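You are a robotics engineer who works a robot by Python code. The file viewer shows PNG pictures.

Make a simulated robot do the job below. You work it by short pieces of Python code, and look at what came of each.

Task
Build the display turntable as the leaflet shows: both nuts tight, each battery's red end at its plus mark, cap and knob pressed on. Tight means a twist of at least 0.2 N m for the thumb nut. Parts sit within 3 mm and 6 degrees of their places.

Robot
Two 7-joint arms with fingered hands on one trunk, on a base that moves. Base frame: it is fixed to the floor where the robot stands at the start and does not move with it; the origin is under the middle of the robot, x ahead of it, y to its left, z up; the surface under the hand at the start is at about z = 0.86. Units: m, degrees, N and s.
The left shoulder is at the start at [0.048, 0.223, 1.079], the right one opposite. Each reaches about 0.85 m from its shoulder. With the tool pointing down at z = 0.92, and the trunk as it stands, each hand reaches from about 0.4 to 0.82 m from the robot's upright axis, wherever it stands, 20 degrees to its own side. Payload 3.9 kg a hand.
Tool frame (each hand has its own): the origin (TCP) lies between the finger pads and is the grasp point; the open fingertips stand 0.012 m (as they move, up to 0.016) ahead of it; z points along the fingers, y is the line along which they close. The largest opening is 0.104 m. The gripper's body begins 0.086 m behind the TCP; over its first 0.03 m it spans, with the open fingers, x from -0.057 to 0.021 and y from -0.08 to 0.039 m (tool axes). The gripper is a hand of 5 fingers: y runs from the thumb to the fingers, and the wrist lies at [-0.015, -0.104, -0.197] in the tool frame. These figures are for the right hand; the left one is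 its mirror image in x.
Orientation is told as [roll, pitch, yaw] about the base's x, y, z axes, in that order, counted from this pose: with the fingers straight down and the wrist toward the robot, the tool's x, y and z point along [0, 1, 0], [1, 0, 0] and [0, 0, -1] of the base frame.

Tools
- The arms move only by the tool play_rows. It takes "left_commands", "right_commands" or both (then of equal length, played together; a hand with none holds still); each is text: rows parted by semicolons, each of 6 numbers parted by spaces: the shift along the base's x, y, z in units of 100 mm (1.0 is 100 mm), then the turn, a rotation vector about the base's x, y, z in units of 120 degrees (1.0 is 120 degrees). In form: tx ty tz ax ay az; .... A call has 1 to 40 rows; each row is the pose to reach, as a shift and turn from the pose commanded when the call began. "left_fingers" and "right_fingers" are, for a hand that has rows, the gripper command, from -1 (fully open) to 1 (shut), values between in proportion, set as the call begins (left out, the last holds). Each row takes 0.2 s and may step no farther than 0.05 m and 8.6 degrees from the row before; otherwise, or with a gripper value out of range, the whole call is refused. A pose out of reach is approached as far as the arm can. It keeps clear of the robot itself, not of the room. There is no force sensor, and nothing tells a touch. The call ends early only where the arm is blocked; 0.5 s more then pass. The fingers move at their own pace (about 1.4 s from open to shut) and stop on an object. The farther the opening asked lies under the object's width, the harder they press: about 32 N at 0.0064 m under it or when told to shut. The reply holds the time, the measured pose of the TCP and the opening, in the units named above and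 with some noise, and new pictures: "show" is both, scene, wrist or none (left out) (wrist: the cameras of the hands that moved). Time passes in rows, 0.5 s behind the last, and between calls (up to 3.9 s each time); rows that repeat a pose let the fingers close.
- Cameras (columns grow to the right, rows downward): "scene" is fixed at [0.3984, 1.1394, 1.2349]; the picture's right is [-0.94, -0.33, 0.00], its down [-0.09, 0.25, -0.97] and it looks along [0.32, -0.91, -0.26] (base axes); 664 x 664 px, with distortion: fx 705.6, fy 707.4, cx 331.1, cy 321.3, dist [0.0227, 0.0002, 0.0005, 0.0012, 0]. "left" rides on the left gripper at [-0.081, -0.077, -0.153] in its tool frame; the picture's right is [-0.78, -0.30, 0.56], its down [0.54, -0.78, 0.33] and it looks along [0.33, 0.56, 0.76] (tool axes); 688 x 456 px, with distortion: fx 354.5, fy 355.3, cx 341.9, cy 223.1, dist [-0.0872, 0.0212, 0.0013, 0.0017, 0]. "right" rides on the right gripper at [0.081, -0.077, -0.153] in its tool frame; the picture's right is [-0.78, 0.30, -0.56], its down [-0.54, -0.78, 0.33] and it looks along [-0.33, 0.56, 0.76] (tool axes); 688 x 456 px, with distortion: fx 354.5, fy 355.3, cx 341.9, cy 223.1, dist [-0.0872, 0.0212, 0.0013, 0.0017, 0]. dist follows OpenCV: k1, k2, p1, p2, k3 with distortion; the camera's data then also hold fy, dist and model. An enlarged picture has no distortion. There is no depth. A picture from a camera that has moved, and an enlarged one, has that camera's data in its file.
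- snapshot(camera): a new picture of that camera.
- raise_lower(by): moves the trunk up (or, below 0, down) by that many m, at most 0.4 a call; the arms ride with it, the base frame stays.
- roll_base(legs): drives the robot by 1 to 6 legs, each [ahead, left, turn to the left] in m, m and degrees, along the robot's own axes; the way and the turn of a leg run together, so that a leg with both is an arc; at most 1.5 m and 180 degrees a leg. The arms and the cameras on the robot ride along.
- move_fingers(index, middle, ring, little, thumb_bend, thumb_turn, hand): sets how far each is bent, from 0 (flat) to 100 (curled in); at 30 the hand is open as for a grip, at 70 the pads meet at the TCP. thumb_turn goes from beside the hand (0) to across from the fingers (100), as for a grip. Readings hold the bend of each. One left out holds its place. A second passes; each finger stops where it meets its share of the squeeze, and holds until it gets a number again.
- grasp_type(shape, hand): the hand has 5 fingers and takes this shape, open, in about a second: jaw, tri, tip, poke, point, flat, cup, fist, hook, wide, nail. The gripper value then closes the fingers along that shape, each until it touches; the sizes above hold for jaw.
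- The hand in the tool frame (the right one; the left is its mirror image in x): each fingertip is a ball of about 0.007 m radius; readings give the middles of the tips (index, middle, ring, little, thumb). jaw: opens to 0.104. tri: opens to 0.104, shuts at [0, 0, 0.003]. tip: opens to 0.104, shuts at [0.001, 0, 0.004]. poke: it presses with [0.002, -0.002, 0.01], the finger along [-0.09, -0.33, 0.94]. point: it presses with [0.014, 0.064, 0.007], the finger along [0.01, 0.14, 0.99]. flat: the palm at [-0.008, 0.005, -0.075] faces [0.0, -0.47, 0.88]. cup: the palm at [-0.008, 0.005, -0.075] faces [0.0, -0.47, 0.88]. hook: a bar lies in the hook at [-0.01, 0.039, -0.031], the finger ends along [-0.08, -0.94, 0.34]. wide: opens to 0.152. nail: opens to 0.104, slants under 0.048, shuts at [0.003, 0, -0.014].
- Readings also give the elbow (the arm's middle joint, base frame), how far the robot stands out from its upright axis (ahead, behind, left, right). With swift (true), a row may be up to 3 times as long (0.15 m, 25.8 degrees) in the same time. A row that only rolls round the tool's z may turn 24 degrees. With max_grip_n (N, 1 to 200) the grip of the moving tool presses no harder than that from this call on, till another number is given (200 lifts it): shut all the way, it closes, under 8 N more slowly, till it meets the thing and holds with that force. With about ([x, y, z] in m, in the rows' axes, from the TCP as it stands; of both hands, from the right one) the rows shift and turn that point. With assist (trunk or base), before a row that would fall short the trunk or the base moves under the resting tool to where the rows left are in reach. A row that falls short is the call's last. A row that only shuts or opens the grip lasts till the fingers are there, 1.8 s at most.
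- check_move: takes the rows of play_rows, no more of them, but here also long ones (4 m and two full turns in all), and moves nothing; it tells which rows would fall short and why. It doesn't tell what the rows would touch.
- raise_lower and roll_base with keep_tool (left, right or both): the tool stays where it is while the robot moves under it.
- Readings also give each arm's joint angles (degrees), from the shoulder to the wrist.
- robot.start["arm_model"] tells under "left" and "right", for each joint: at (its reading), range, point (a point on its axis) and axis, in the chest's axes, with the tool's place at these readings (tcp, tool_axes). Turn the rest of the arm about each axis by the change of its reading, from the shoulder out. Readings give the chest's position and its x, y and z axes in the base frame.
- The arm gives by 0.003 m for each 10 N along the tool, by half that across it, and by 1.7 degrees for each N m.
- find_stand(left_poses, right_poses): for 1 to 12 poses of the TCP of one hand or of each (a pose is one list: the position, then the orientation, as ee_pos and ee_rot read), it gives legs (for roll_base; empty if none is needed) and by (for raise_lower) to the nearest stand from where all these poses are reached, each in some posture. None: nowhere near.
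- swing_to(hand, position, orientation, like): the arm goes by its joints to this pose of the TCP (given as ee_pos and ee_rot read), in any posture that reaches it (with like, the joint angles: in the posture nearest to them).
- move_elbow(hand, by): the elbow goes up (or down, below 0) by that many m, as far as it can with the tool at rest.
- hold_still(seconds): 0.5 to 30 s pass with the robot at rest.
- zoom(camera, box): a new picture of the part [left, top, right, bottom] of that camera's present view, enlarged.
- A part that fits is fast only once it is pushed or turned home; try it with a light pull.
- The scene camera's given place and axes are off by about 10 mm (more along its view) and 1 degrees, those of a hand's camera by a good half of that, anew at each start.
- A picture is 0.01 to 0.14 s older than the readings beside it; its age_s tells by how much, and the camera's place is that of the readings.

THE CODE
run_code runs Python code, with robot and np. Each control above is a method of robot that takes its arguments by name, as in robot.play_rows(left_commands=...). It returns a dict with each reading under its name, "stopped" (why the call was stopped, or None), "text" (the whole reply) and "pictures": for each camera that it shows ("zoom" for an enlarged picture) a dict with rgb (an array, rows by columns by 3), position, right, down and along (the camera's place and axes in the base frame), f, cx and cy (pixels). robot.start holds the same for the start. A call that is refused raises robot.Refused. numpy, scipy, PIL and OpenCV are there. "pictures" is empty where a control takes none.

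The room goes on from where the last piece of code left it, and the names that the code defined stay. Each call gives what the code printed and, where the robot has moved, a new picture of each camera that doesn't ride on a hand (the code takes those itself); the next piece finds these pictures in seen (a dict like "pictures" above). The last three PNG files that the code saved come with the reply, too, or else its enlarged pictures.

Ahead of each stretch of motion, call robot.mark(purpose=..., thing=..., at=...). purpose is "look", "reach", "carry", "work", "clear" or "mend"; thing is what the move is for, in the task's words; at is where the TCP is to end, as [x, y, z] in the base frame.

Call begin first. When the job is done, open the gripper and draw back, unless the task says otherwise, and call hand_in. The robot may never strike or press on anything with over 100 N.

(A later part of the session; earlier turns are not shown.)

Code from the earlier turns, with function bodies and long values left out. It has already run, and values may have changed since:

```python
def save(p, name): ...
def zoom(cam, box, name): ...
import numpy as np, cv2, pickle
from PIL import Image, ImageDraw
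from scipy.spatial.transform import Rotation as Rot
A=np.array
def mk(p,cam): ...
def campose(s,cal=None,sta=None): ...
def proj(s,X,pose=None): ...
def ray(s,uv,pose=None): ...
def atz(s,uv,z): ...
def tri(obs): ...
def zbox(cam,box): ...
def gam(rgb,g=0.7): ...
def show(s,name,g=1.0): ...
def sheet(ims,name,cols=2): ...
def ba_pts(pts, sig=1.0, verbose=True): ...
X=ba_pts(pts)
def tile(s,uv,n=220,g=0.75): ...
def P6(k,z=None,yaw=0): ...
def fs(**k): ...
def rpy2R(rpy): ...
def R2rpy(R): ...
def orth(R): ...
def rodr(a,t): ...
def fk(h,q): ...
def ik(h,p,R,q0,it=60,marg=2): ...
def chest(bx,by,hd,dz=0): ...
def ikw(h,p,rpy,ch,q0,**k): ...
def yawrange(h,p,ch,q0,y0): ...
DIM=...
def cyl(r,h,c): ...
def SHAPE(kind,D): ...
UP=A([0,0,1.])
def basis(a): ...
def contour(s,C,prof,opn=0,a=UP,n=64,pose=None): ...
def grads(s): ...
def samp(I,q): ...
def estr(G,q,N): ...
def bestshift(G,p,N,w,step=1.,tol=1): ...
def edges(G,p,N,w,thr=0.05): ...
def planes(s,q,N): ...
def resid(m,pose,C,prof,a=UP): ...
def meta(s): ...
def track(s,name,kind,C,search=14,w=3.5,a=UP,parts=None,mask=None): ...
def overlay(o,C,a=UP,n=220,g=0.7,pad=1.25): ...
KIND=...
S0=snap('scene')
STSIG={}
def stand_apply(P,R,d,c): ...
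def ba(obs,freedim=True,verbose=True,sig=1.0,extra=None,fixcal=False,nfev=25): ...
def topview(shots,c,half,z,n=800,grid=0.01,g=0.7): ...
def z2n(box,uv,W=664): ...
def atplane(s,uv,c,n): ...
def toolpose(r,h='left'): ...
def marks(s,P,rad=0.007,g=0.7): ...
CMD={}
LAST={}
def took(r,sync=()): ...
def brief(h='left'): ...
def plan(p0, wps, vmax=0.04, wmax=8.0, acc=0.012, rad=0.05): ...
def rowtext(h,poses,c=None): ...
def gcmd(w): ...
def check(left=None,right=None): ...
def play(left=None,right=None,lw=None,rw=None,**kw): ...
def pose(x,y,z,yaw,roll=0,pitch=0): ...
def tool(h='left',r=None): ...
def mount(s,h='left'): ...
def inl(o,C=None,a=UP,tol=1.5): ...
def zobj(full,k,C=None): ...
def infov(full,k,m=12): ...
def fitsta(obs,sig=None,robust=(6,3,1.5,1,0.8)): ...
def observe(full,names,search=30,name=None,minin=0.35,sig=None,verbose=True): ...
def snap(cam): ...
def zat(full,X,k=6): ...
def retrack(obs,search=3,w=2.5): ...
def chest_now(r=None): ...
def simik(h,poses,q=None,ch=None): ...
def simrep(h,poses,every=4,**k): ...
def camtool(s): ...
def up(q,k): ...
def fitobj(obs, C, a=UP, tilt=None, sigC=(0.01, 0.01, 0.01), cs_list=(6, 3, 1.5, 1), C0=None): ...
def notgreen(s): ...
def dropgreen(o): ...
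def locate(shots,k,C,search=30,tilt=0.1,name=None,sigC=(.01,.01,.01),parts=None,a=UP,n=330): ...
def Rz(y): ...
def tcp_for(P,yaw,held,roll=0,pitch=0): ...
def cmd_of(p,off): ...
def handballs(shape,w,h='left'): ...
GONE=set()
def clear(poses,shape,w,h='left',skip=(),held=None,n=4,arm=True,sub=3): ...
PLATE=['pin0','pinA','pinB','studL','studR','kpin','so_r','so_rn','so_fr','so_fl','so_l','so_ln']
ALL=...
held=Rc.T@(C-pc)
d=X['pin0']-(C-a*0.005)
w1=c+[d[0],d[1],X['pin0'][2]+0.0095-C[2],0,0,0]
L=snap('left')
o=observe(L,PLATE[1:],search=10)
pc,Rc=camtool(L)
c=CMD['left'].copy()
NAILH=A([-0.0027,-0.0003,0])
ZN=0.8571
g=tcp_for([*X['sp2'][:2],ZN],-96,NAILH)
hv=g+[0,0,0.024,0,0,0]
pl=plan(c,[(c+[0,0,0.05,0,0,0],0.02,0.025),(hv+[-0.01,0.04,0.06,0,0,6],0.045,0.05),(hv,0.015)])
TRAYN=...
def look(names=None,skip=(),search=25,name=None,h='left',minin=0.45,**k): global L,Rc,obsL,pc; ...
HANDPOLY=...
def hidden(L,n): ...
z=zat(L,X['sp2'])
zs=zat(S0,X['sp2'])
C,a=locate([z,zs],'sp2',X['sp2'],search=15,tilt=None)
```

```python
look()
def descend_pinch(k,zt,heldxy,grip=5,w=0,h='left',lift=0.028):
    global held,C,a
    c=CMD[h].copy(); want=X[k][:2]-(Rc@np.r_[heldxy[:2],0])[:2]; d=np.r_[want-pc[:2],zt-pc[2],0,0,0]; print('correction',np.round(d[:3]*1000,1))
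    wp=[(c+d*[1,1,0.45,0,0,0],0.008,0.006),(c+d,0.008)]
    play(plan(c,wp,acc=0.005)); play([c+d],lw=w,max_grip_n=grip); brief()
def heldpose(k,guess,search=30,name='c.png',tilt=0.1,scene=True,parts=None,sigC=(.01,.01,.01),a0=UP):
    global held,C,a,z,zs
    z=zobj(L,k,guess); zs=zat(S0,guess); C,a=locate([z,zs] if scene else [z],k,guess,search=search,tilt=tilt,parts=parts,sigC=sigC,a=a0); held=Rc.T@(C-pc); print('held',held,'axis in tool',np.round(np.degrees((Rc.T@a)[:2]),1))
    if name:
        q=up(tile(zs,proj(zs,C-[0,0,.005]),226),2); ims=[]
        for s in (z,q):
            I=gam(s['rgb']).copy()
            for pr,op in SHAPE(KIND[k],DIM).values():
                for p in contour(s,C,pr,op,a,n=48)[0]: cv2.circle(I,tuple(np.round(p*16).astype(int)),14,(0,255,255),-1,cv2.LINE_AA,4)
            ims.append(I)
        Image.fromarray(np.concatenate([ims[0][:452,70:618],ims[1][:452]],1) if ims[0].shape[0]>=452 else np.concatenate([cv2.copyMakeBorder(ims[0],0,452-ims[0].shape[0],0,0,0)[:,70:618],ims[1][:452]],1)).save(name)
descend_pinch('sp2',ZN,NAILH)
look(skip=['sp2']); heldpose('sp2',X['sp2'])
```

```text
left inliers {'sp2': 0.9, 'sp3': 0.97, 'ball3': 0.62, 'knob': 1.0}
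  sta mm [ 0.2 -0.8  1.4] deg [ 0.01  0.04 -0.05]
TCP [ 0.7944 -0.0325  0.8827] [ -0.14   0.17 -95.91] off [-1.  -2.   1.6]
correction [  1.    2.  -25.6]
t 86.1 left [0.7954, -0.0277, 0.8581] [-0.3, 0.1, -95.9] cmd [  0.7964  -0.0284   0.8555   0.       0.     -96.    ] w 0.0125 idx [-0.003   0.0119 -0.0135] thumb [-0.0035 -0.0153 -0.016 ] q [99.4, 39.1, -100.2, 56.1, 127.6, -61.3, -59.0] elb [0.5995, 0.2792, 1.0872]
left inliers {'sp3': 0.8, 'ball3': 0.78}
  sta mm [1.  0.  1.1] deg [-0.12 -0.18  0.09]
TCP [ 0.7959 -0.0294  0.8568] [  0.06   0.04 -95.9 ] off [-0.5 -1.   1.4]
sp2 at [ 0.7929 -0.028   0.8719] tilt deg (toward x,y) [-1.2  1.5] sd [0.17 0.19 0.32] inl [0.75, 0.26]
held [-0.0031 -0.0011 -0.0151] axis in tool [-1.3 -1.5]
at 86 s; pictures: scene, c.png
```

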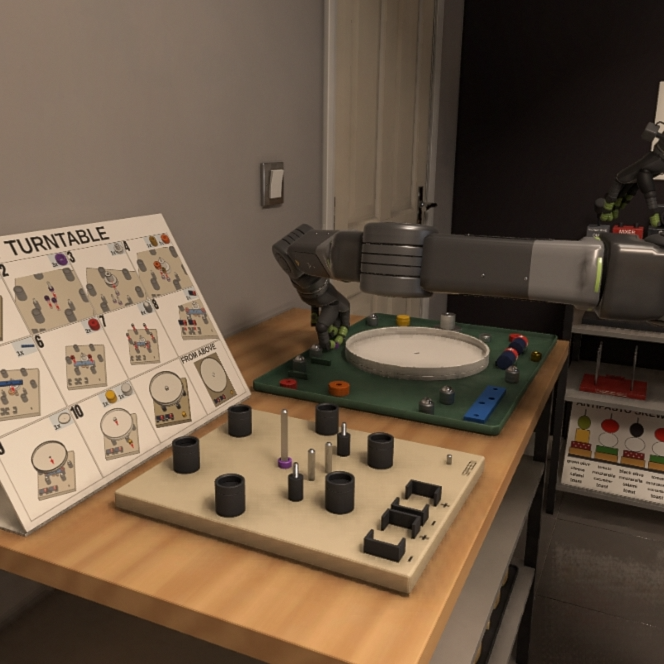

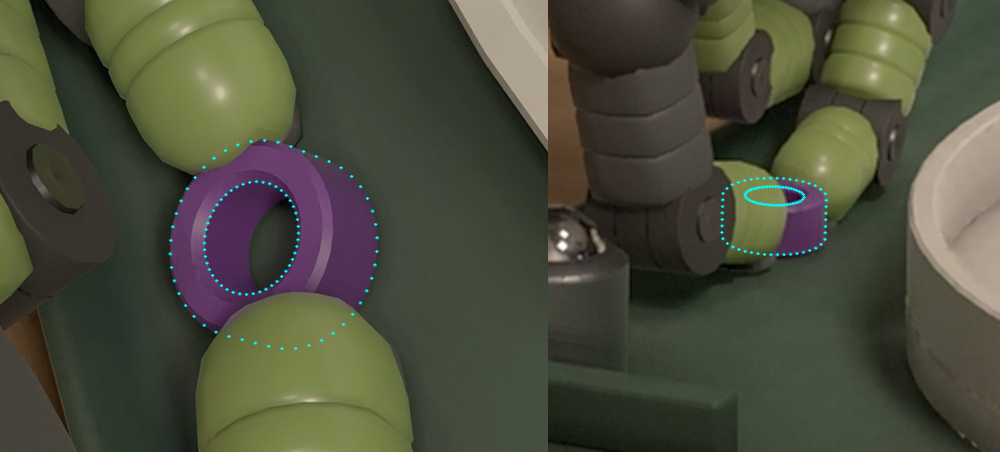

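```python
import io, contextlib
def quiet(f,*a,**k):
    b=io.StringIO()
    with contextlib.redirect_stdout(b): v=f(*a,**k)
    return v,b.getvalue().strip()
def scan(P,held,shape,w,yaws,skip=(),**k):
    for y in yaws:
        g=tcp_for(P,y,held); print(y,quiet(clear,[g,g],shape,w,arm=False,skip=skip,n=3,sub=1,**k)[1])
GONE.add('sp2')
for k in ('pinA','pinB'):
    print(k); scan(X[k]-[0,0,0.002],held,'nail',0.023,range(-110,120,15),skip=[k])
```

```text
pinA
-110 clear mm: pin0 -9.0@0, pinB -6.5@0, studL 5.5@0
-95 clear mm: pin0 -7.9@0, studL -5.1@0, pinB -0.2@0
-80 clear mm: studL -6.8@0, pin0 -6.0@0, studL_post 4.3@0
-65 clear mm: pin0 -8.2@0, studL 3.6@0, studL_post 7.0@0
-50 clear mm: pin0 -6.9@0, so_ln 4.9@0, studL_post 12.9@0
-35 clear mm: pin0 -4.5@0, so_ln 3.4@0, pinB 19.4@0
-20 clear mm: pin0 -7.9@0, so_ln 7.6@0, studL 14.2@0
-5 clear mm: pin0 3.7@0, studL 9.9@0, pinB 14.2@0
10 clear mm: studL 8.0@0, pinB 9.8@0, pin0 15.1@0
25 clear mm: studL 5.1@0, pinB 5.2@0, studL_post 18.6@0
40 clear mm: pinB -0.1@0, studL 2.8@0, studL_post 17.8@0
55 clear mm: pinB -6.6@0, studL 2.5@0, studL_post 11.6@0
70 clear mm: pinB -8.3@0, studL -0.1@0, studL_post 5.1@0
85 clear mm: pinB -5.0@0, studL -4.7@0, studL_post 3.8@0
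100 clear mm: studL -0.4@0, pinB 1.5@0, studL_post 4.0@0
115 clear mm: pinB 6.6@0, studL_post 8.7@0, studL 9.2@0
pinB
-110 clear mm: pinA -8.3@0, studR 2.7@0, studR_post 7.2@0
-95 clear mm: pinA -5.0@0, pin0 0.5@0, studR 1.4@0
-80 clear mm: pin0 -4.3@0, pinA 1.5@0, studR 4.5@0
-65 clear mm: pin0 -10.6@0, pinA 6.6@0, studR_post 11.8@0
-50 clear mm: pin0 -5.9@0, pinA 11.2@0, so_ln 14.2@0
-35 clear mm: pin0 -4.1@0, pinA 10.5@0, so_ln 19.2@0
-20 clear mm: pin0 -0.3@0, pinA 9.4@0, studL 24.3@0
-5 clear mm: pin0 -1.8@0, pinA 8.2@0, studL 21.1@0
10 clear mm: pin0 -4.9@0, pinA 6.2@0, so_rn 14.8@0
25 clear mm: pinA 4.0@0, pin0 5.7@0, so_rn 6.3@0
40 clear mm: pinA -1.0@0, so_rn 1.9@0, studL 14.7@0
55 clear mm: pinA -6.7@0, so_rn 3.0@0, studR_post 17.5@0
70 clear mm: pinA -6.5@0, studR 8.1@0, so_rn 9.4@0
85 clear mm: studR -1.0@0, pinA -0.2@0, studR_post 5.6@0
100 clear mm: studR -1.7@0, pinA 4.9@0, studR_post 5.5@0
115 clear mm: studR 7.1@0, studR_post 9.1@0, pinA 10.0@0
at 86 s; pictures: none, as the robot has not moved
```

```python
def carry_plan(hv,ztravel,up0=0.03,down0=0.03,h='left',v0=0.008,v1=0.012,via=None,vmax=0.042):
    c=CMD[h].copy(); a_=c+[0,0,up0,0,0,0]; b_=hv+[0,0,down0,0,0,0]
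    u=hv-c; u[2]=0; n=max(np.linalg.norm(u[:2]),1e-6); f=min(0.04/n,0.3)
    a2=c+u*f; a2[2]=max(ztravel,a_[2]); b2=hv-u*f*0.6; b2[2]=max(ztravel,b_[2])
    wp=[(a_,v0,0.012),(a2,0.03,0.04)]+(via or [])+[(b2,vmax,0.04),(b_,0.025,0.012),(hv,v1)]
    return plan(c,wp)
hv=tcp_for(X['pinA']+[0,0,0.0067+0.006],10,[-0.0027,-0.001,-0.014])
robot.mark(purpose='carry',thing='second purple spacer',at=list(hv[:3]))
pl=carry_plan(hv,0.98,up0=0.028,down0=0.045)
m=clear(pl,'nail',0.012,skip=['floor']); print(len(pl))
r=play(pl); brief()
look(name='a.png'); heldpose('sp2',pc+Rc@held); print('to pin',X['pinA']-C)
```

```text
ik err 0.0 mm; joint margins [ 31.  17.  37.  26.  36.  19. 112.] end q [138. 130. -98. 117.  62. -88.  21.] elbow z min 0.953
clear mm: wall_far 4.8@0, floor 5.7@0, pinA 8.2@22, pin0 14.2@22
23
t 91.8 left [0.6318, 0.502, 0.9183] [-0.2, 0.1, 10.1] cmd [ 0.6341  0.5034  0.9154  0.      0.     10.    ] w 0.0086 idx [-0.0044  0.0102 -0.0137] thumb [-0.0038 -0.0139 -0.0143] q [136.0, 130.3, -96.8, 118.1, 62.6, -87.9, 22.1] elb [0.2704, 0.5514, 0.9582]
left inliers {'studR': 0.9, 'so_rn': 0.9, 'pin0': 0.94, 'pinB': 0.84, 'so_r': 0.77, 'so_fr': 0.8, 'so_fl': 0.81}
  sta mm [0.  0.  0.3] deg [-0.08 -0.02  0.07]
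TCP [0.6327 0.5032 0.9158] [-0.12  0.1  10.1 ] off [-1.4 -0.2  0.5]
sp2 at [0.6328 0.5011 0.9283] tilt deg (toward x,y) [-0.4  1.5] sd [0.16 0.13 0.13] inl [0.26, 0.28]
held [-0.0021 -0.0002 -0.0124] axis in tool [ 1.4 -0.3]
to pin [ 0.0007 -0.0006 -0.0116]
at 92 s; pictures: scene, a.png, c.png
```

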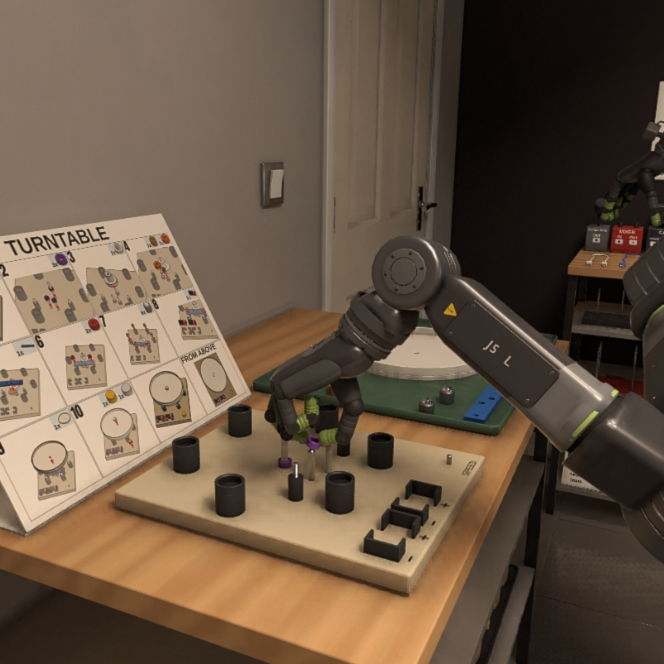

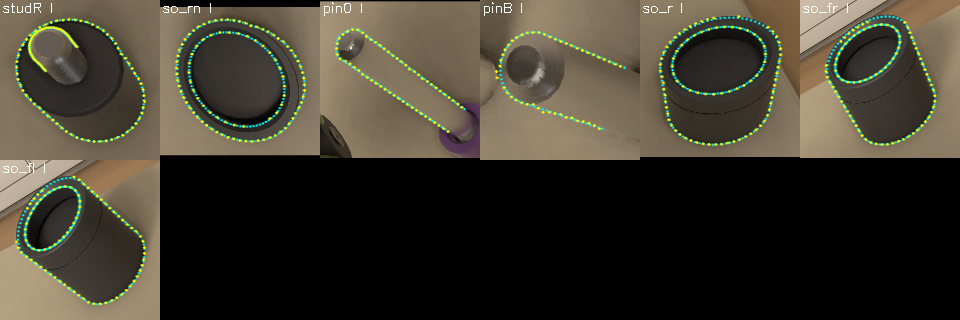

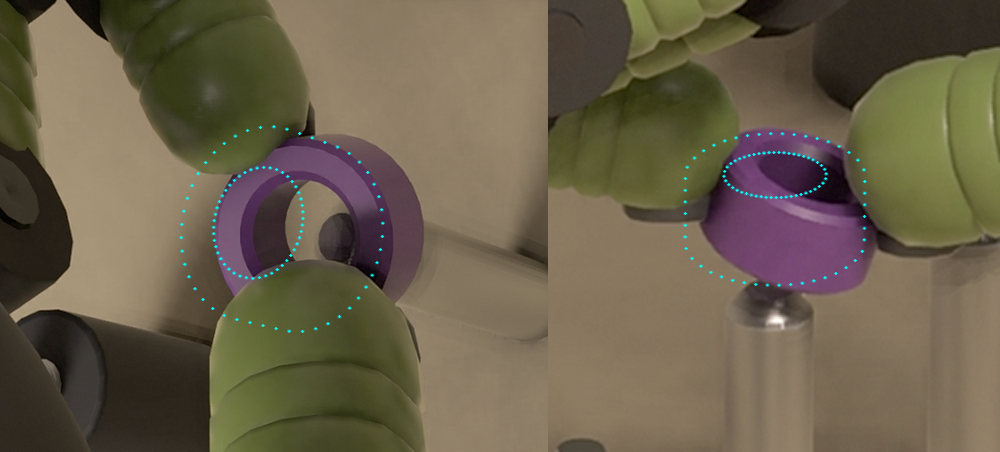

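```python
def purple(s):
    I=cv2.GaussianBlur(s['rgb'].astype(np.float32),(0,0),1.0); return (I[...,2]>1.15*I[...,1])&(I[...,0]>1.15*I[...,1])
def multifit(shots,k,C,tilts,search=40,parts=None):
    best=None
    for tx,ty in tilts:
        a=A([np.sin(np.radians(tx)),np.sin(np.radians(ty)),0]); a[2]=np.sqrt(1-a@a); Ci=A(C,float)
        for se,w,cs,tl in ((search,7,(20,10,5),None),(3,8,(6,3),1.),(0,6,(4,2),1.),(0,4,(3,1.5),1.),(0,2.5,(1.5,1),1.)):
            obs=[dropgreen(track(s,k,KIND[k],Ci,search=se,w=w,a=a,parts=parts)) for s in shots]
            try: Ci,a,sd=fitobj(obs,Ci,a,tl,(.01,.01,.01),cs,A(C,float))
            except Exception as e: break
            if not np.isfinite(a).all(): break
        else:
            sc=[float(inl(o,Ci,a)) for o in obs]
            if best is None or sum(sc)>sum(best[0]): best=(sc,Ci,a,obs)
    print('best',np.round(best[0],2),best[1],np.round(np.degrees(np.arcsin(best[2][:2])),1)); return best
look()
z=zobj(L,'sp2',C); zs=zat(S0,C)
b=multifit([z,zs],'sp2',C,[(x,y) for x in(-30,-20,-10) for y in (-20,-10,0,10,20)])
sheet([overlay(o,b[1],b[2],n=450,pad=1.7) for o in b[3]],'a.png',2)
C,a=b[1],b[2]; print(Rc.T@(C-pc),np.degrees(np.arcsin(Rc.T@a))); print('bottom centre - pin',C-a*0.0067-X['pinA'])
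```

```text
left inliers {'studR': 0.91, 'so_rn': 0.86, 'pin0': 0.94, 'pinB': 0.82, 'so_r': 0.76, 'so_fr': 0.8, 'so_fl': 0.81}
  sta mm [-0.   0.   0.3] deg [-0.09 -0.03  0.07]
TCP [0.6327 0.5032 0.9158] [-0.13  0.1  10.1 ] off [-1.4 -0.2  0.5]
best [0.64 0.64] [0.6309 0.498  0.9268] [-17.9  -4.7]
[-0.0049 -0.0027 -0.0109] [ -1.6166 -18.526  -71.3984]
bottom centre - pin [-0.0006 -0.002   0.0038]
at 92 s; pictures: a.png
```

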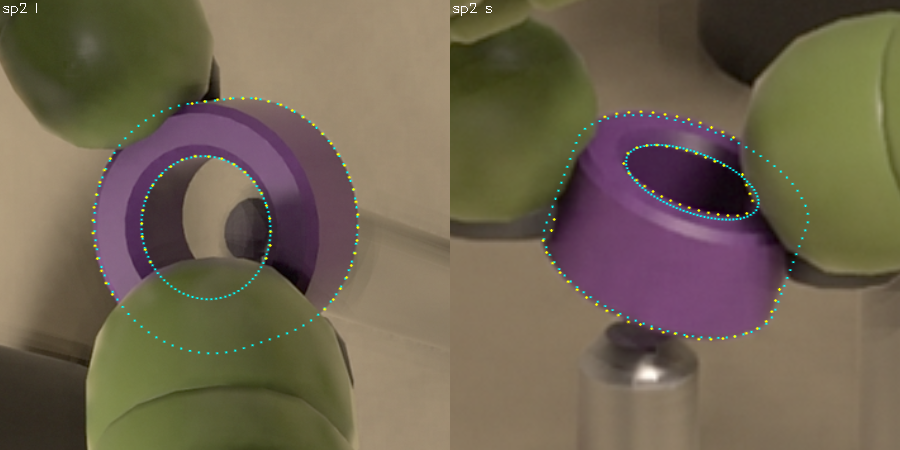

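```python
def relevel(C,a,Ctarget,frac=1.0,h='left'):
    # new commanded pose that turns axis a upright and takes point C to Ctarget
    v=np.cross(a,UP); ang=np.arcsin(np.linalg.norm(v)); Q=Rot.from_rotvec(v/max(np.linalg.norm(v),1e-9)*ang*frac).as_matrix()
    c=CMD[h]; pn=Ctarget+Q@(pc-C); rpy=R2rpy(Q@rpy2R(c[3:])); rpy[2]+=360*np.round((c[5]-rpy[2])/360)
    return np.r_[c[:3]+pn-pc,rpy]
Cb=C-a*0.0055
g=relevel(Cb,a,X['pinA']+[0,0,0.0045],0.85); print(g)
clear([CMD['left'],g,g-[0,0,0.011,0,0,0]],'nail',0.012,skip=['pinA'])
clear([g-[0,0,0.011,0,0,0]]*2,'nail',0.022,skip=['pinA'],arm=False)
hl=Rc.T@(C-pc); al=Rc.T@a
robot.mark(purpose='mend',thing='second purple spacer',at=list(g[:3]))
r=play(plan(CMD['left'],[(g,0.018)],acc=0.008)); brief()
look(); C=pc+Rc@hl; z=zobj(L,'sp2',C); zs=zat(S0,C); a=Rc@al
b=multifit([z,zs],'sp2',C,[tuple(np.degrees(a[:2]))]+[(x,y) for x in(-12,0) for y in (-8,8)])
sheet([overlay(o,b[1],b[2],n=450,pad=1.9) for o in b[3]],'a.png',2)
C,a=b[1],b[2]; print(Rc.T@(C-pc),np.degrees(np.arcsin(Rc.T@a))); print('bottom centre - pin',C-a*0.0055-X['pinA'])
```

```text
[ 0.6335  0.5051  0.9148 -1.3527 15.6644  9.8139]
ik err 0.0 mm; joint margins [ 34.  17.  48.  27.  93.  17. 150.] end q [133. 121. -99. 105.  70. -96.  22.] elbow z min 0.960
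clear mm: studL 9.5@2, pinB 13.4@2, pin0 14.2@0, floor 17.5@0
clear mm: studL 9.5@0, pinB 12.9@0, pin0 17.9@0, studL_post 20.2@0
t 93.5 left [0.6322, 0.5059, 0.9167] [-1.4, 15.4, 9.9] cmd [ 0.6335  0.5051  0.9148 -1.3527 15.6644  9.8139] w 0.0086 idx [-0.0044  0.0102 -0.0137] thumb [-0.0038 -0.0139 -0.0143] q [133.3, 120.2, -96.2, 106.0, 71.1, -98.5, 22.1] elb [0.3201, 0.5625, 0.9938]
left inliers {'pin0': 1.06, 'studR': 0.85, 'pinB': 0.88, 'so_rn': 0.91, 'so_r': 0.83, 'pinA': 0.42, 'so_fr': 0.71, 'so_fl': 0.78}
  sta mm [ 0.4 -0.7  0. ] deg [-0.02  0.06  0.06]
TCP [0.633  0.5044 0.9165] [-1.33 15.52  9.86] off [-0.5 -0.7  1.7]
best [0.6 0.6] [0.6344 0.5    0.9277] [-1.1 -1. ]
[-0.0049 -0.0024 -0.0108] [ -2.05   -16.7265 -73.141 ]
bottom centre - pin [ 0.001  -0.0005  0.0055]
at 94 s; pictures: scene, a.png
```

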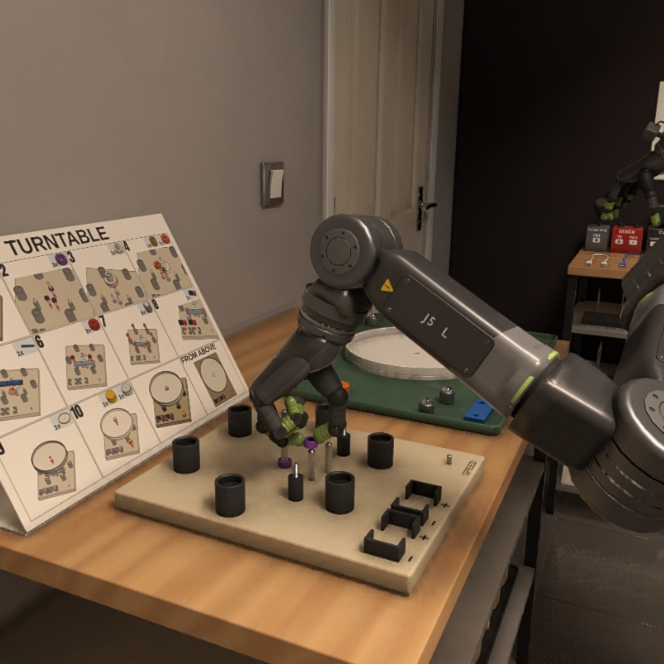

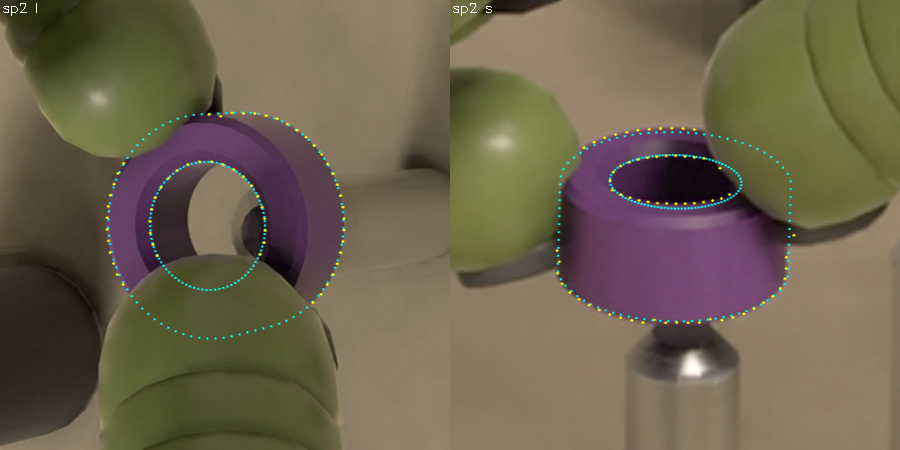

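```python
def insert(d,dz1,dz2,h='left',v=0.004):
    c=CMD[h].copy(); r=play(plan(c,[(c+[d[0],d[1],dz1,0,0,0],0.005,0.0015),(c+[d[0],d[1],dz2,0,0,0],v)],acc=0.004)); brief()
hl=Rc.T@(C-pc); al=Rc.T@a
robot.mark(purpose='carry',thing='second purple spacer',at=[0.632,0.505,0.905])
insert(X['pinA']-(C-a*0.004),-0.002,X['pinA'][2]-0.0005-C[2])
look(skip=['pinA']); heldpose('sp2',pc+Rc@hl,search=20,a0=Rc@al,tilt=0.3); print('to pin',X['pinA']-C)
```

```text
t 94.7 left [0.6315, 0.5064, 0.9053] [-1.3, 15.4, 9.9] cmd [ 0.6326  0.5056  0.9033 -1.3527 15.6644  9.8139] w 0.0085 idx [-0.0044  0.0102 -0.0137] thumb [-0.0038 -0.0139 -0.0143] q [132.8, 121.4, -97.7, 106.6, 70.7, -96.5, 22.1] elb [0.3113, 0.5622, 0.9936]
left inliers {'pin0': 1.08, 'studR': 0.87, 'so_rn': 0.78, 'pinB': 0.88, 'so_r': 0.81, 'so_fl': 0.73}
  sta mm [ 1.3 -1.1 -1.1] deg [0.06 0.01 0.12]
TCP [0.6316 0.5046 0.9042] [-1.2  15.48  9.92] off [-0.9 -1.   0.9]
sp2 at [0.6331 0.5002 0.9155] tilt deg (toward x,y) [-1.1 -0.6] sd [0.07 0.07 0.1 ] inl [0.61, 0.57]
held [-0.0049 -0.0024 -0.0109] axis in tool [ -1.5 -16.4]
to pin [0.0005 0.0004 0.0012]
at 95 s; pictures: scene, c.png
```

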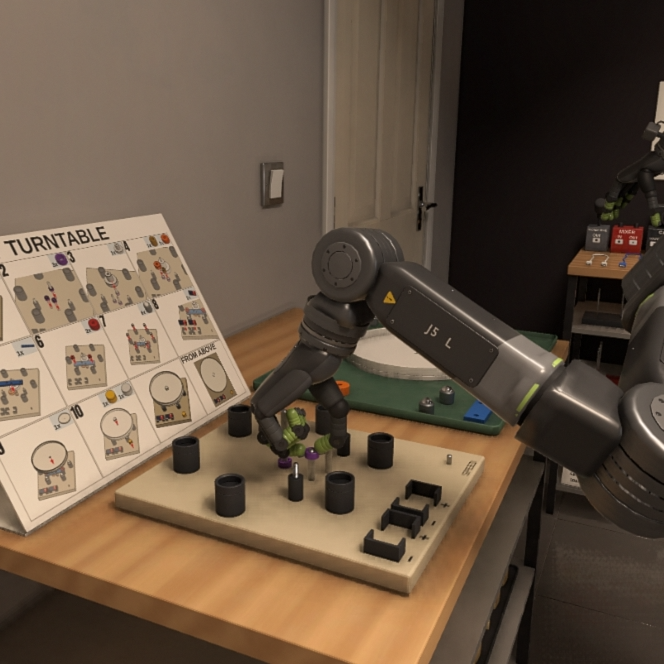

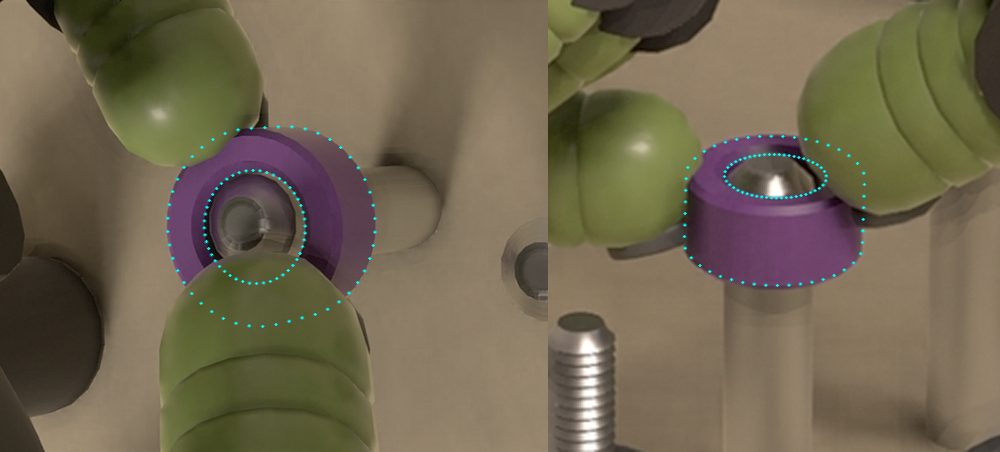

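```python
robot.mark(purpose='clear',thing='second purple spacer',at=[0.632,0.505,0.96])
c=CMD['left'].copy(); r=play([c],lw=0.024,max_grip_n=200); brief()
print(X['sp3']); scan([*X['sp3'][:2],ZN],NAILH,'nail',0.025,range(-75,50,15),skip=['sp3'])
def scan(P,held,shape,w,yaws,skip=(),n=4,**k):
    for y in yaws:
        g=tcp_for(P,y,held); print(y,quiet(clear,[g,g],shape,w,arm=False,skip=skip,n=n,sub=1,**k)[1])
for y in (-30,0,20):
    hv=tcp_for([*X['sp3'][:2],ZN+0.024],y,NAILH); pl=carry_plan(hv,0.975,up0=0.045,down0=0.03,v0=0.015,v1=0.015)
    print(y,len(pl)); clear(pl,'nail',0.025)
```

```text
t 96.3 left [0.6314, 0.5064, 0.9054] [-1.4, 15.4, 9.9] cmd [ 0.6326  0.5056  0.9033 -1.3527 15.6644  9.8139] w 0.0232 idx [-0.0031  0.0195 -0.0132] thumb [-0.0026 -0.0193 -0.0154] q [132.8, 121.4, -97.7, 106.6, 70.7, -96.5, 22.1] elb [0.3113, 0.5622, 0.9936]
[ 0.7066 -0.1809  0.8712]
-75 clear mm: rim -6.8@0, knob -3.4@0, platter -2.6@0
-60 clear mm: rim -8.1@0, platter -3.0@0, floor -0.4@0
-45 clear mm: rim -5.5@0, platter -1.9@0, floor -0.4@0
-30 clear mm: floor -0.4@0, rim 0.5@0, platter 2.6@0
-15 clear mm: floor -0.4@0, rim 8.4@0, ball3 8.5@0
0 clear mm: floor -0.4@0, rim 8.3@0, ball3 13.6@0
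15 clear mm: floor -0.4@0, rim 6.9@0, hub_fl 12.1@0
30 clear mm: floor -0.4@0, rim 4.0@0, platter 13.1@0
45 clear mm: rim -2.0@0, floor -0.4@0, platter 10.0@0
-30 24
ik err 0.0 mm; joint margins [ 36.  27.  40.  22.  85.  10. 102.] end q [ 108.   21. -107.   80.   67.  -61.   69.] elbow z min 0.995
clear mm: rim 10.4@23, pin0 11.3@3, pinA 12.8@0, ball3 16.2@23
0 24
ik err 0.0 mm; joint margins [36. 27. 39. 21. 87. 10. 76.] end q [ 108.   12. -108.   73.   67.  -79.   96.] elbow z min 0.995
clear mm: pin0 11.5@3, pinA 12.8@0, studL 18.1@0, pinB 19.3@0
20 24
ik err 0.0 mm; joint margins [36. 27. 38. 21. 87.  9. 64.] end q [ 107.    5. -109.   63.   71.  -90.  108.] elbow z min 0.995
clear mm: pin0 11.7@3, pinA 12.8@0, studL 18.1@0, pinB 19.3@0
at 96 s; pictures: scene
```

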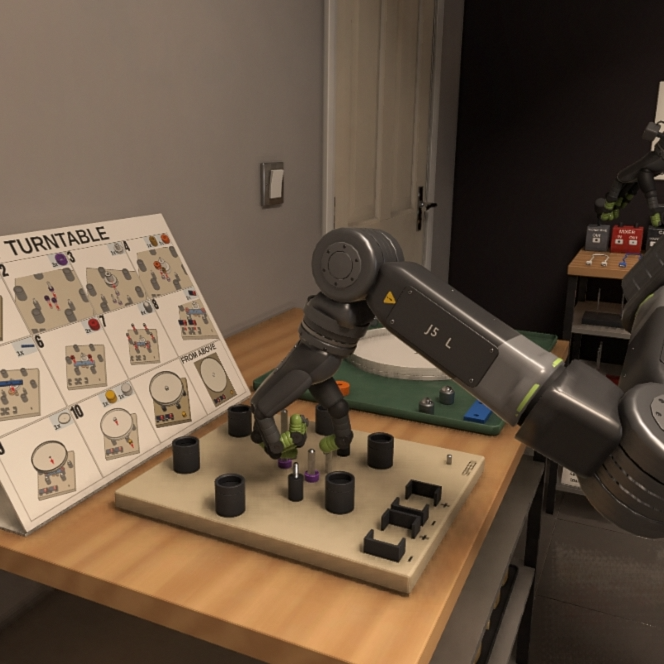

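```python
hv=tcp_for([*X['sp3'][:2],ZN+0.024],-5,NAILH); pl=carry_plan(hv,0.975,up0=0.045,down0=0.025,v0=0.018,v1=0.015)
robot.mark(purpose='reach',thing='third purple spacer',at=[*hv[:2],ZN])
print(check(pl)); r=play(pl); brief()
look(name='a.png'); z=zat(L,X['sp3']); C,a=locate([z],'sp3',X['sp3'],search=15,tilt=None,sigC=(.01,.01,.0002)); print(Rc.T@(C-pc))
show(L,'b.png',.8)
```

```text
every row is in reach
t 102.2 left [0.7044, -0.1792, 0.8837] [0.0, -0.1, -4.8] cmd [ 0.7071 -0.1783  0.8811  0.      0.     -5.    ] w 0.0234 idx [-0.0031  0.0195 -0.0132] thumb [-0.0026 -0.0193 -0.0154] q [104.6, 15.5, -101.5, 77.0, 61.6, -81.2, 91.4] elb [0.5839, 0.1491, 1.1184]
left inliers {'knob': 0.98, 'sp3': 0.95, 'ball3': 0.89}
  sta mm [ 0.8 -1.5 -0. ] deg [-0.03  0.15 -0.03]
TCP [ 0.7039 -0.1802  0.8823] [-0.03  0.13 -4.7 ] off [-3.2 -2.   1.2]
sp3 at [ 0.7065 -0.181   0.8712] tilt deg (toward x,y) [-0. -0.] sd [0.1  0.1  0.19] inl [0.94]
[-0.0005  0.0027  0.011 ]
at 102 s; pictures: scene, a.png, b.png
```

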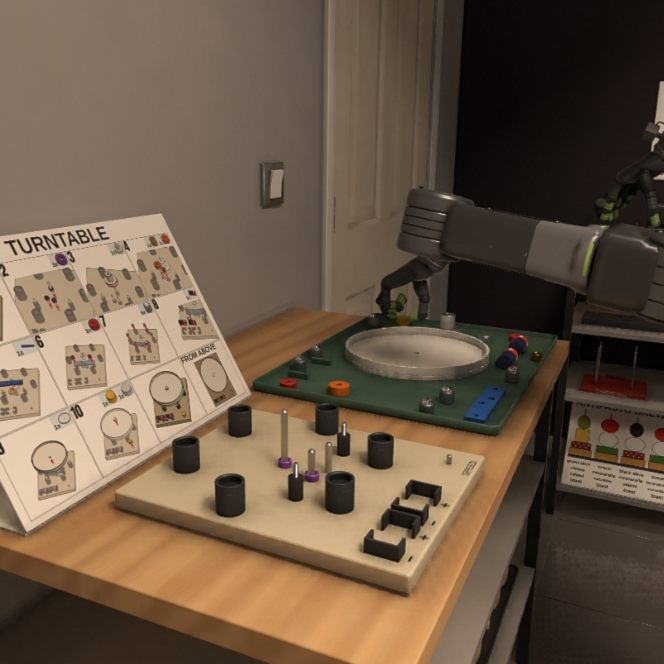

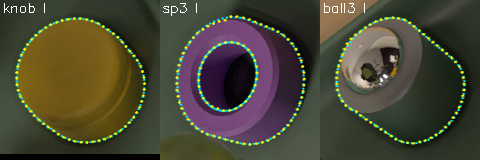

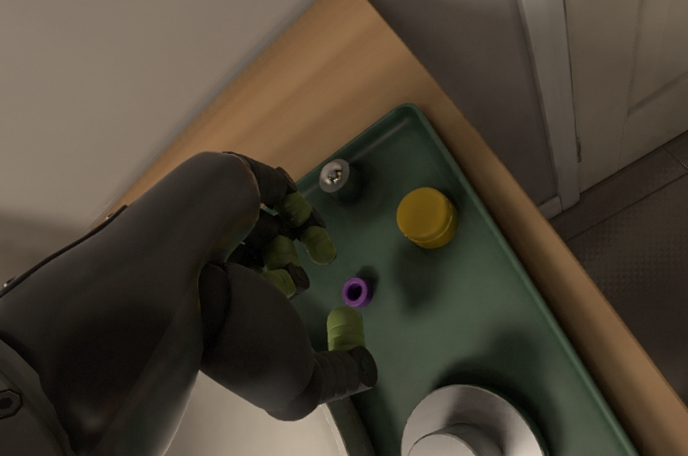

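```python
def descend(k,zt,heldxy,h='left',bias=(0,0),v=0.008):
    c=CMD[h].copy(); want=X[k][:2]-(Rc@np.r_[heldxy[:2],0])[:2]; d=np.r_[want-pc[:2]+bias,zt-pc[2],0,0,0]; print('correction',np.round(d[:3]*1000,1))
    play(plan(c,[(c+d*[1,1,0.45,0,0,0],v,0.006),(c+d,v)],acc=0.005))
def rel(k): 
    v=Rc.T@(X[k]-pc); print(k,'in tool mm',np.round(v*1000,1)); return v
descend('sp3',ZN-0.0003,NAILH,bias=(0,-0.0007))
look(); v=rel('sp3')
if abs(v[0]-NAILH[0])<0.001:
    play([CMD['left']],lw=0,max_grip_n=7); brief()
    look(skip=['sp3']); heldpose('sp3',X['sp3'],scene=False,sigC=(.01,.01,.0005))
```

```text
correction [  3.2   1.3 -25.5]
left inliers {'knob': 1.0, 'ball3': 0.86}
  sta mm [ 0.5 -0.4  0.3] deg [0.01 0.06 0.03]
TCP [ 0.7087 -0.1792  0.8575] [ 0.01  0.16 -4.62] off [-1.6 -2.2  1.8]
sp3 in tool mm [ -1.9  -2.  -13.7]
t 104.8 left [0.708, -0.1783, 0.8573] [-0.1, 0.0, -4.6] cmd [ 0.7103 -0.177   0.8556  0.      0.     -5.    ] w 0.0116 idx [-0.0025  0.0124 -0.0139] thumb [-0.003  -0.0135 -0.0156] q [102.0, 15.4, -102.3, 76.0, 59.5, -79.3, 92.0] elb [0.5857, 0.1453, 1.1027]
left inliers {'knob': 1.0, 'ball3': 0.84}
  sta mm [ 0.  -0.6  0.3] deg [0.01 0.08 0.  ]
TCP [ 0.7082 -0.1791  0.8575] [ 0.    0.18 -4.64] off [-2.1 -2.1  1.9]
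sp3 at [ 0.7077 -0.1806  0.8714] tilt deg (toward x,y) [-0.3 -0.7] sd [0.28 0.24 0.47] inl [0.5]
held [-0.0015 -0.0004 -0.0138] axis in tool [-0.7 -0.4]
at 105 s; pictures: scene, c.png
```

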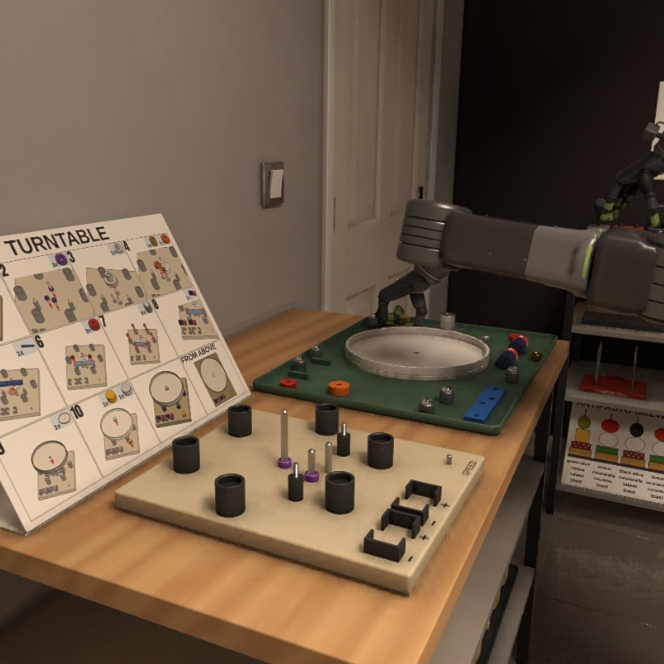

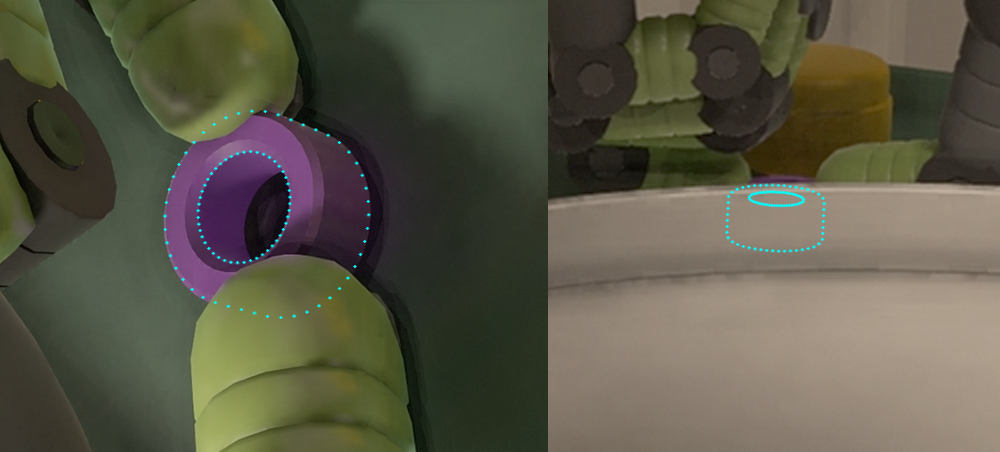

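```python
GONE.add('sp3')
robot.mark(purpose='carry',thing='third purple spacer',at=[0.622,0.478,0.903])
c=CMD['left'].copy(); r=play(plan(c,[(c+[0,0,0.03,0,0,0],0.008)],acc=0.005)); brief()
look(); heldpose('sp3',pc+Rc@held,tilt=0.3,name='a.png')
if LAST['left_gripper_width']>0.0095 and np.degrees(np.arccos(a[2]))<7:
    hv=tcp_for(X['pinB']+[0,0,0.0067+0.008],24,held)+[0.0012,0.0003,-0.001,0,0,0]
    pl=carry_plan(hv,0.98,up0=0.02,down0=0.045,v0=0.02); m=clear(pl,'nail',0.012,skip=['floor'])
    if m>0.003:
        r=play(pl); brief(); look(); heldpose('sp3',pc+Rc@held,tilt=0.3); print('to pin',X['pinB']-C)
```

```text
t 106.2 left [0.7089, -0.1773, 0.8881] [-0.1, -0.1, -4.6] cmd [ 0.7103 -0.177   0.8856  0.      0.     -5.    ] w 0.0104 idx [-0.0024  0.0124 -0.0131] thumb [-0.0031 -0.0144 -0.0143] q [104.2, 15.8, -100.3, 76.4, 61.1, -81.6, 90.1] elb [0.5819, 0.1499, 1.1187]
left inliers {'knob': 1.0, 'ball3': 0.98}
  sta mm [-0.1 -0.4 -0.5] deg [-0.    0.06  0.02]
TCP [ 0.7081 -0.1786  0.8865] [-0.05  0.15 -4.68] off [-2.2 -1.6  0.9]
sp3 at [ 0.7072 -0.1809  0.9004] tilt deg (toward x,y) [ 0.3 -0.2] sd [0.11 0.09 0.15] inl [0.66, 0.59]
held [-0.0024 -0.0007 -0.0139] axis in tool [-0.3  0.2]
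ik err 0.0 mm; joint margins [42. 19. 47. 12. 96. 13. 78.] end q [127. 128. -96. 125.  57. -90.  45.] elbow z min 0.989
clear mm: pin0 8.5@22, pinB 8.8@22, pinA 12.0@22, so_rn 21.4@22
t 111.9 left [0.6215, 0.4796, 0.9186] [-0.1, -0.3, 24.4] cmd [ 0.6233  0.4803  0.9165  0.      0.     24.    ] w 0.01 idx [-0.0035  0.0104 -0.0138] thumb [-0.0027 -0.0149 -0.014 ] q [123.3, 127.9, -93.5, 126.5, 58.3, -88.6, 47.3] elb [0.2652, 0.5677, 0.9985]
left inliers {'studR': 0.85, 'so_rn': 0.72, 'so_r': 0.74, 'pin0': 1.12, 'pinB': 0.48, 'so_fr': 0.79, 'so_fl': 0.77}
  sta mm [ 0.4 -0.5 -1. ] deg [-0.02 -0.11 -0.02]
TCP [0.6221 0.4796 0.918 ] [-0.04 -0.27 24.3 ] off [-1.2 -0.7  1.6]
sp3 at [0.6221 0.4765 0.9318] tilt deg (toward x,y) [-2.7  0.5] sd [0.08 0.08 0.09] inl [0.68, 0.58]
held [-0.0028 -0.0012 -0.0138] axis in tool [ 1.5 -2. ]
to pin [ 0.0003  0.001  -0.0151]
at 112 s; pictures: scene, a.png, c.png
```

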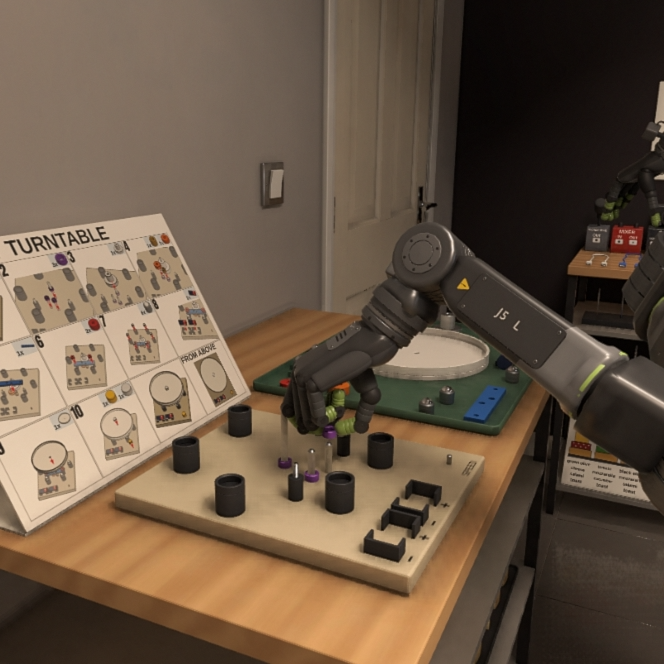

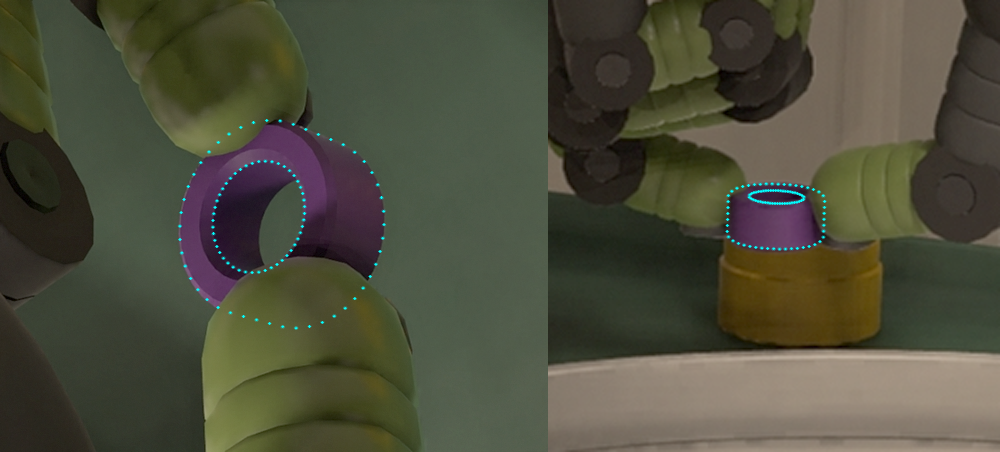

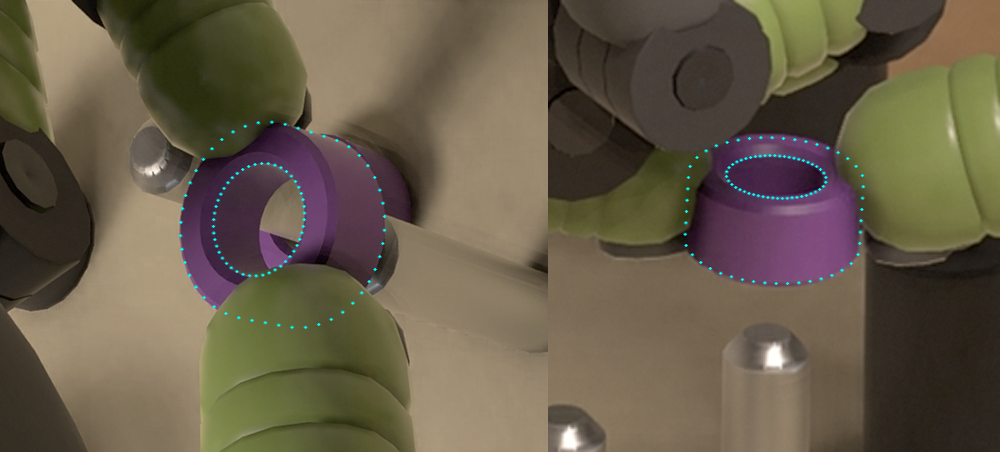

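```python
hl=Rc.T@(C-pc); al=Rc.T@a
insert(X['pinB']-(C-a*0.004),-0.004,X['pinB'][2]-0.0005-C[2])
look(skip=['pinB']); heldpose('sp3',pc+Rc@hl,search=20,a0=Rc@al,tilt=0.3); d=X['pinB']-C; print('to pin',d)
if np.linalg.norm(d[:2])<0.001 and d[2]>-0.002:
    robot.mark(purpose='clear',thing='third purple spacer',at=[0.622,0.479,0.96])
    r=play([CMD['left']],lw=0.021,max_grip_n=200); brief()
print(X['hub'])
for y in range(-75,30,15):
    g=tcp_for(X['hub']-[0,0,0.012],y,[0.0025,0,0.003]); print(y,quiet(clear,[g,g],'jaw',0.045,arm=False,skip=['hub'],n=3,sub=1)[1])
for y in range(-45,60,15):
    g=tcp_for([*X['pin0'][:2],0.9282-0.012],y,[0.0025,0,0.003]); print(y,quiet(clear,[g,g],'jaw',0.04,arm=False,skip=['pin0'],n=3,sub=1)[1])
```

```text
t 113.3 left [0.6213, 0.4811, 0.9024] [-0.1, -0.3, 24.4] cmd [ 0.6235  0.4814  0.9008  0.      0.     24.    ] w 0.0101 idx [-0.0035  0.0104 -0.0138] thumb [-0.0042 -0.0152 -0.014 ] q [123.3, 129.2, -96.9, 126.7, 56.1, -85.9, 47.8] elb [0.2589, 0.5656, 0.994]
left inliers {'studR': 0.82, 'so_rn': 0.74, 'so_r': 0.74, 'pin0': 1.16, 'so_fr': 0.79, 'so_fl': 0.74}
  sta mm [-0.  -1.7 -0.7] deg [-0.01 -0.01 -0.01]
TCP [0.6219 0.48   0.9023] [-0.03 -0.28 24.24] off [-1.5 -1.4  1.4]
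sp3 at [0.622  0.4768 0.9161] tilt deg (toward x,y) [-2.3  0.1] sd [0.07 0.07 0.08] inl [0.66, 0.68]
held [-0.0029 -0.0011 -0.0139] axis in tool [ 1.  -1.8]
to pin [0.0004 0.0007 0.0005]
t 114.9 left [0.6213, 0.4807, 0.9026] [-0.1, -0.3, 24.4] cmd [ 0.6235  0.4814  0.9008  0.      0.     24.    ] w 0.0205 idx [-0.0015  0.0178 -0.0137] thumb [-0.0026 -0.0189 -0.0157] q [123.3, 129.2, -96.8, 126.7, 56.2, -85.9, 47.8] elb [0.2589, 0.5656, 0.994]
[ 0.6165 -0.1967  0.9041]
-75 clear mm: rim 12.7@0, wall_right 18.0@0, floor 18.5@0
-60 clear mm: rim 17.6@0, floor 18.5@0, wall_right 19.3@0
-45 clear mm: floor 18.5@0, wall_right 22.2@0, rim 24.0@0
-30 clear mm: floor 18.5@0, wall_right 26.7@0, rim 30.4@0
-15 clear mm: floor 18.5@0, rim 23.1@0, platter 30.4@0
0 clear mm: rim 15.4@0, floor 18.5@0, platter 24.3@0
15 clear mm: rim 10.0@0, floor 18.5@0, platter 20.6@0
-45 clear mm: pinA 6.3@0, pinB 23.7@0, floor 25.2@0
-30 clear mm: pinA 4.5@0, pinB 17.3@0, floor 25.2@0
-15 clear mm: pinA 7.1@0, pinB 12.0@0, floor 25.2@0
0 clear mm: pinB 10.0@0, pinA 12.7@0, floor 25.2@0
15 clear mm: pinB 12.4@0, pinA 19.5@0, floor 25.2@0
30 clear mm: pinB 18.2@0, floor 25.2@0, pinA 26.6@0
45 clear mm: pinB 25.1@0, floor 25.2@0, studL 27.0@0
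at 115 s; pictures: scene, c.png
```

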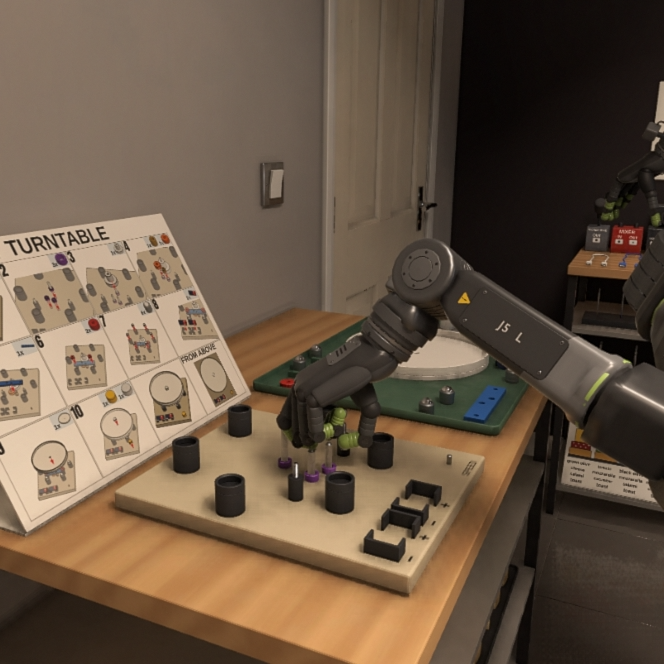

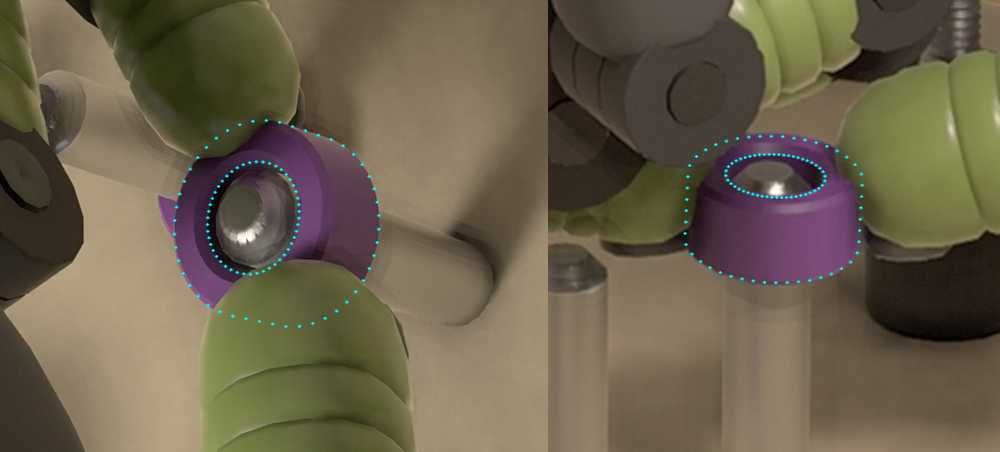

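```python
TRIH=A([0.0020,0,0.003]); OFF=A([-0.0018,-0.0015,0.0013,0,0,0])
g=tcp_for(X['hub']-[0,0,0.013],-35,TRIH)-OFF; hv=g+[0,0,0.036,0,0,0]
pl=carry_plan(hv,0.975,up0=0.045,down0=0.01,v0=0.018,v1=0.02); clear(pl,'nail',0.021); clear([hv,hv],'jaw',0.104,arm=False); print(check(pl))
robot.mark(purpose='reach',thing='grey hub',at=list(g[:3]))
r=play(pl); r=took(robot.grasp_type(shape='tri',hand='left')); brief(); print(LAST['left_fingertips'])
look(); rel('hub'); show(L,'a.png',.8)
zs=zat(S0,pc,4); show(zs,'b.png',.7)
```

```text
ik err 0.0 mm; joint margins [45. 19. 50.  6. 94. 16. 86.] end q [108.  20. -97.  93.  65. -74.  73.] elbow z min 1.000
clear mm: pin0 6.2@0, pinB 7.7@0, pinA 8.1@0, so_rn 16.7@0
clear mm: hub 40.5@0, rim 40.6@0, wall_right 45.2@0, cap 45.6@0
every row is in reach
t 121.3 left [0.615, -0.1971, 0.9305] [0.1, 0.1, -34.9] cmd [  0.6172  -0.1968   0.9288   0.       0.     -35.    ] w 0.0971 idx [-0.008   0.0567  0.0042] thumb [-0.0013 -0.0577  0.0023] q [108.3, 20.4, -96.3, 94.2, 64.7, -74.5, 74.2] elb [0.5886, 0.177, 1.1414]
[[-0.008, 0.0567, 0.0042], [0.0092, 0.0553, 0.0052], [0.0254, -0.0069, -0.0559], [0.0354, -0.0082, -0.0617], [-0.0013, -0.0577, 0.0023]]
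left inliers {'hub': 0.73, 'cap': 0.75}
  sta mm [ 0.2 -1.1 -0.6] deg [-0.08  0.   -0.1 ]
TCP [ 0.6156 -0.1976  0.9286] [  0.1    0.12 -35.  ] off [-1.6 -0.7 -0.1]
hub in tool mm [ 1.2  0.3 24.6]
at 122 s; pictures: scene, a.png, b.png
```

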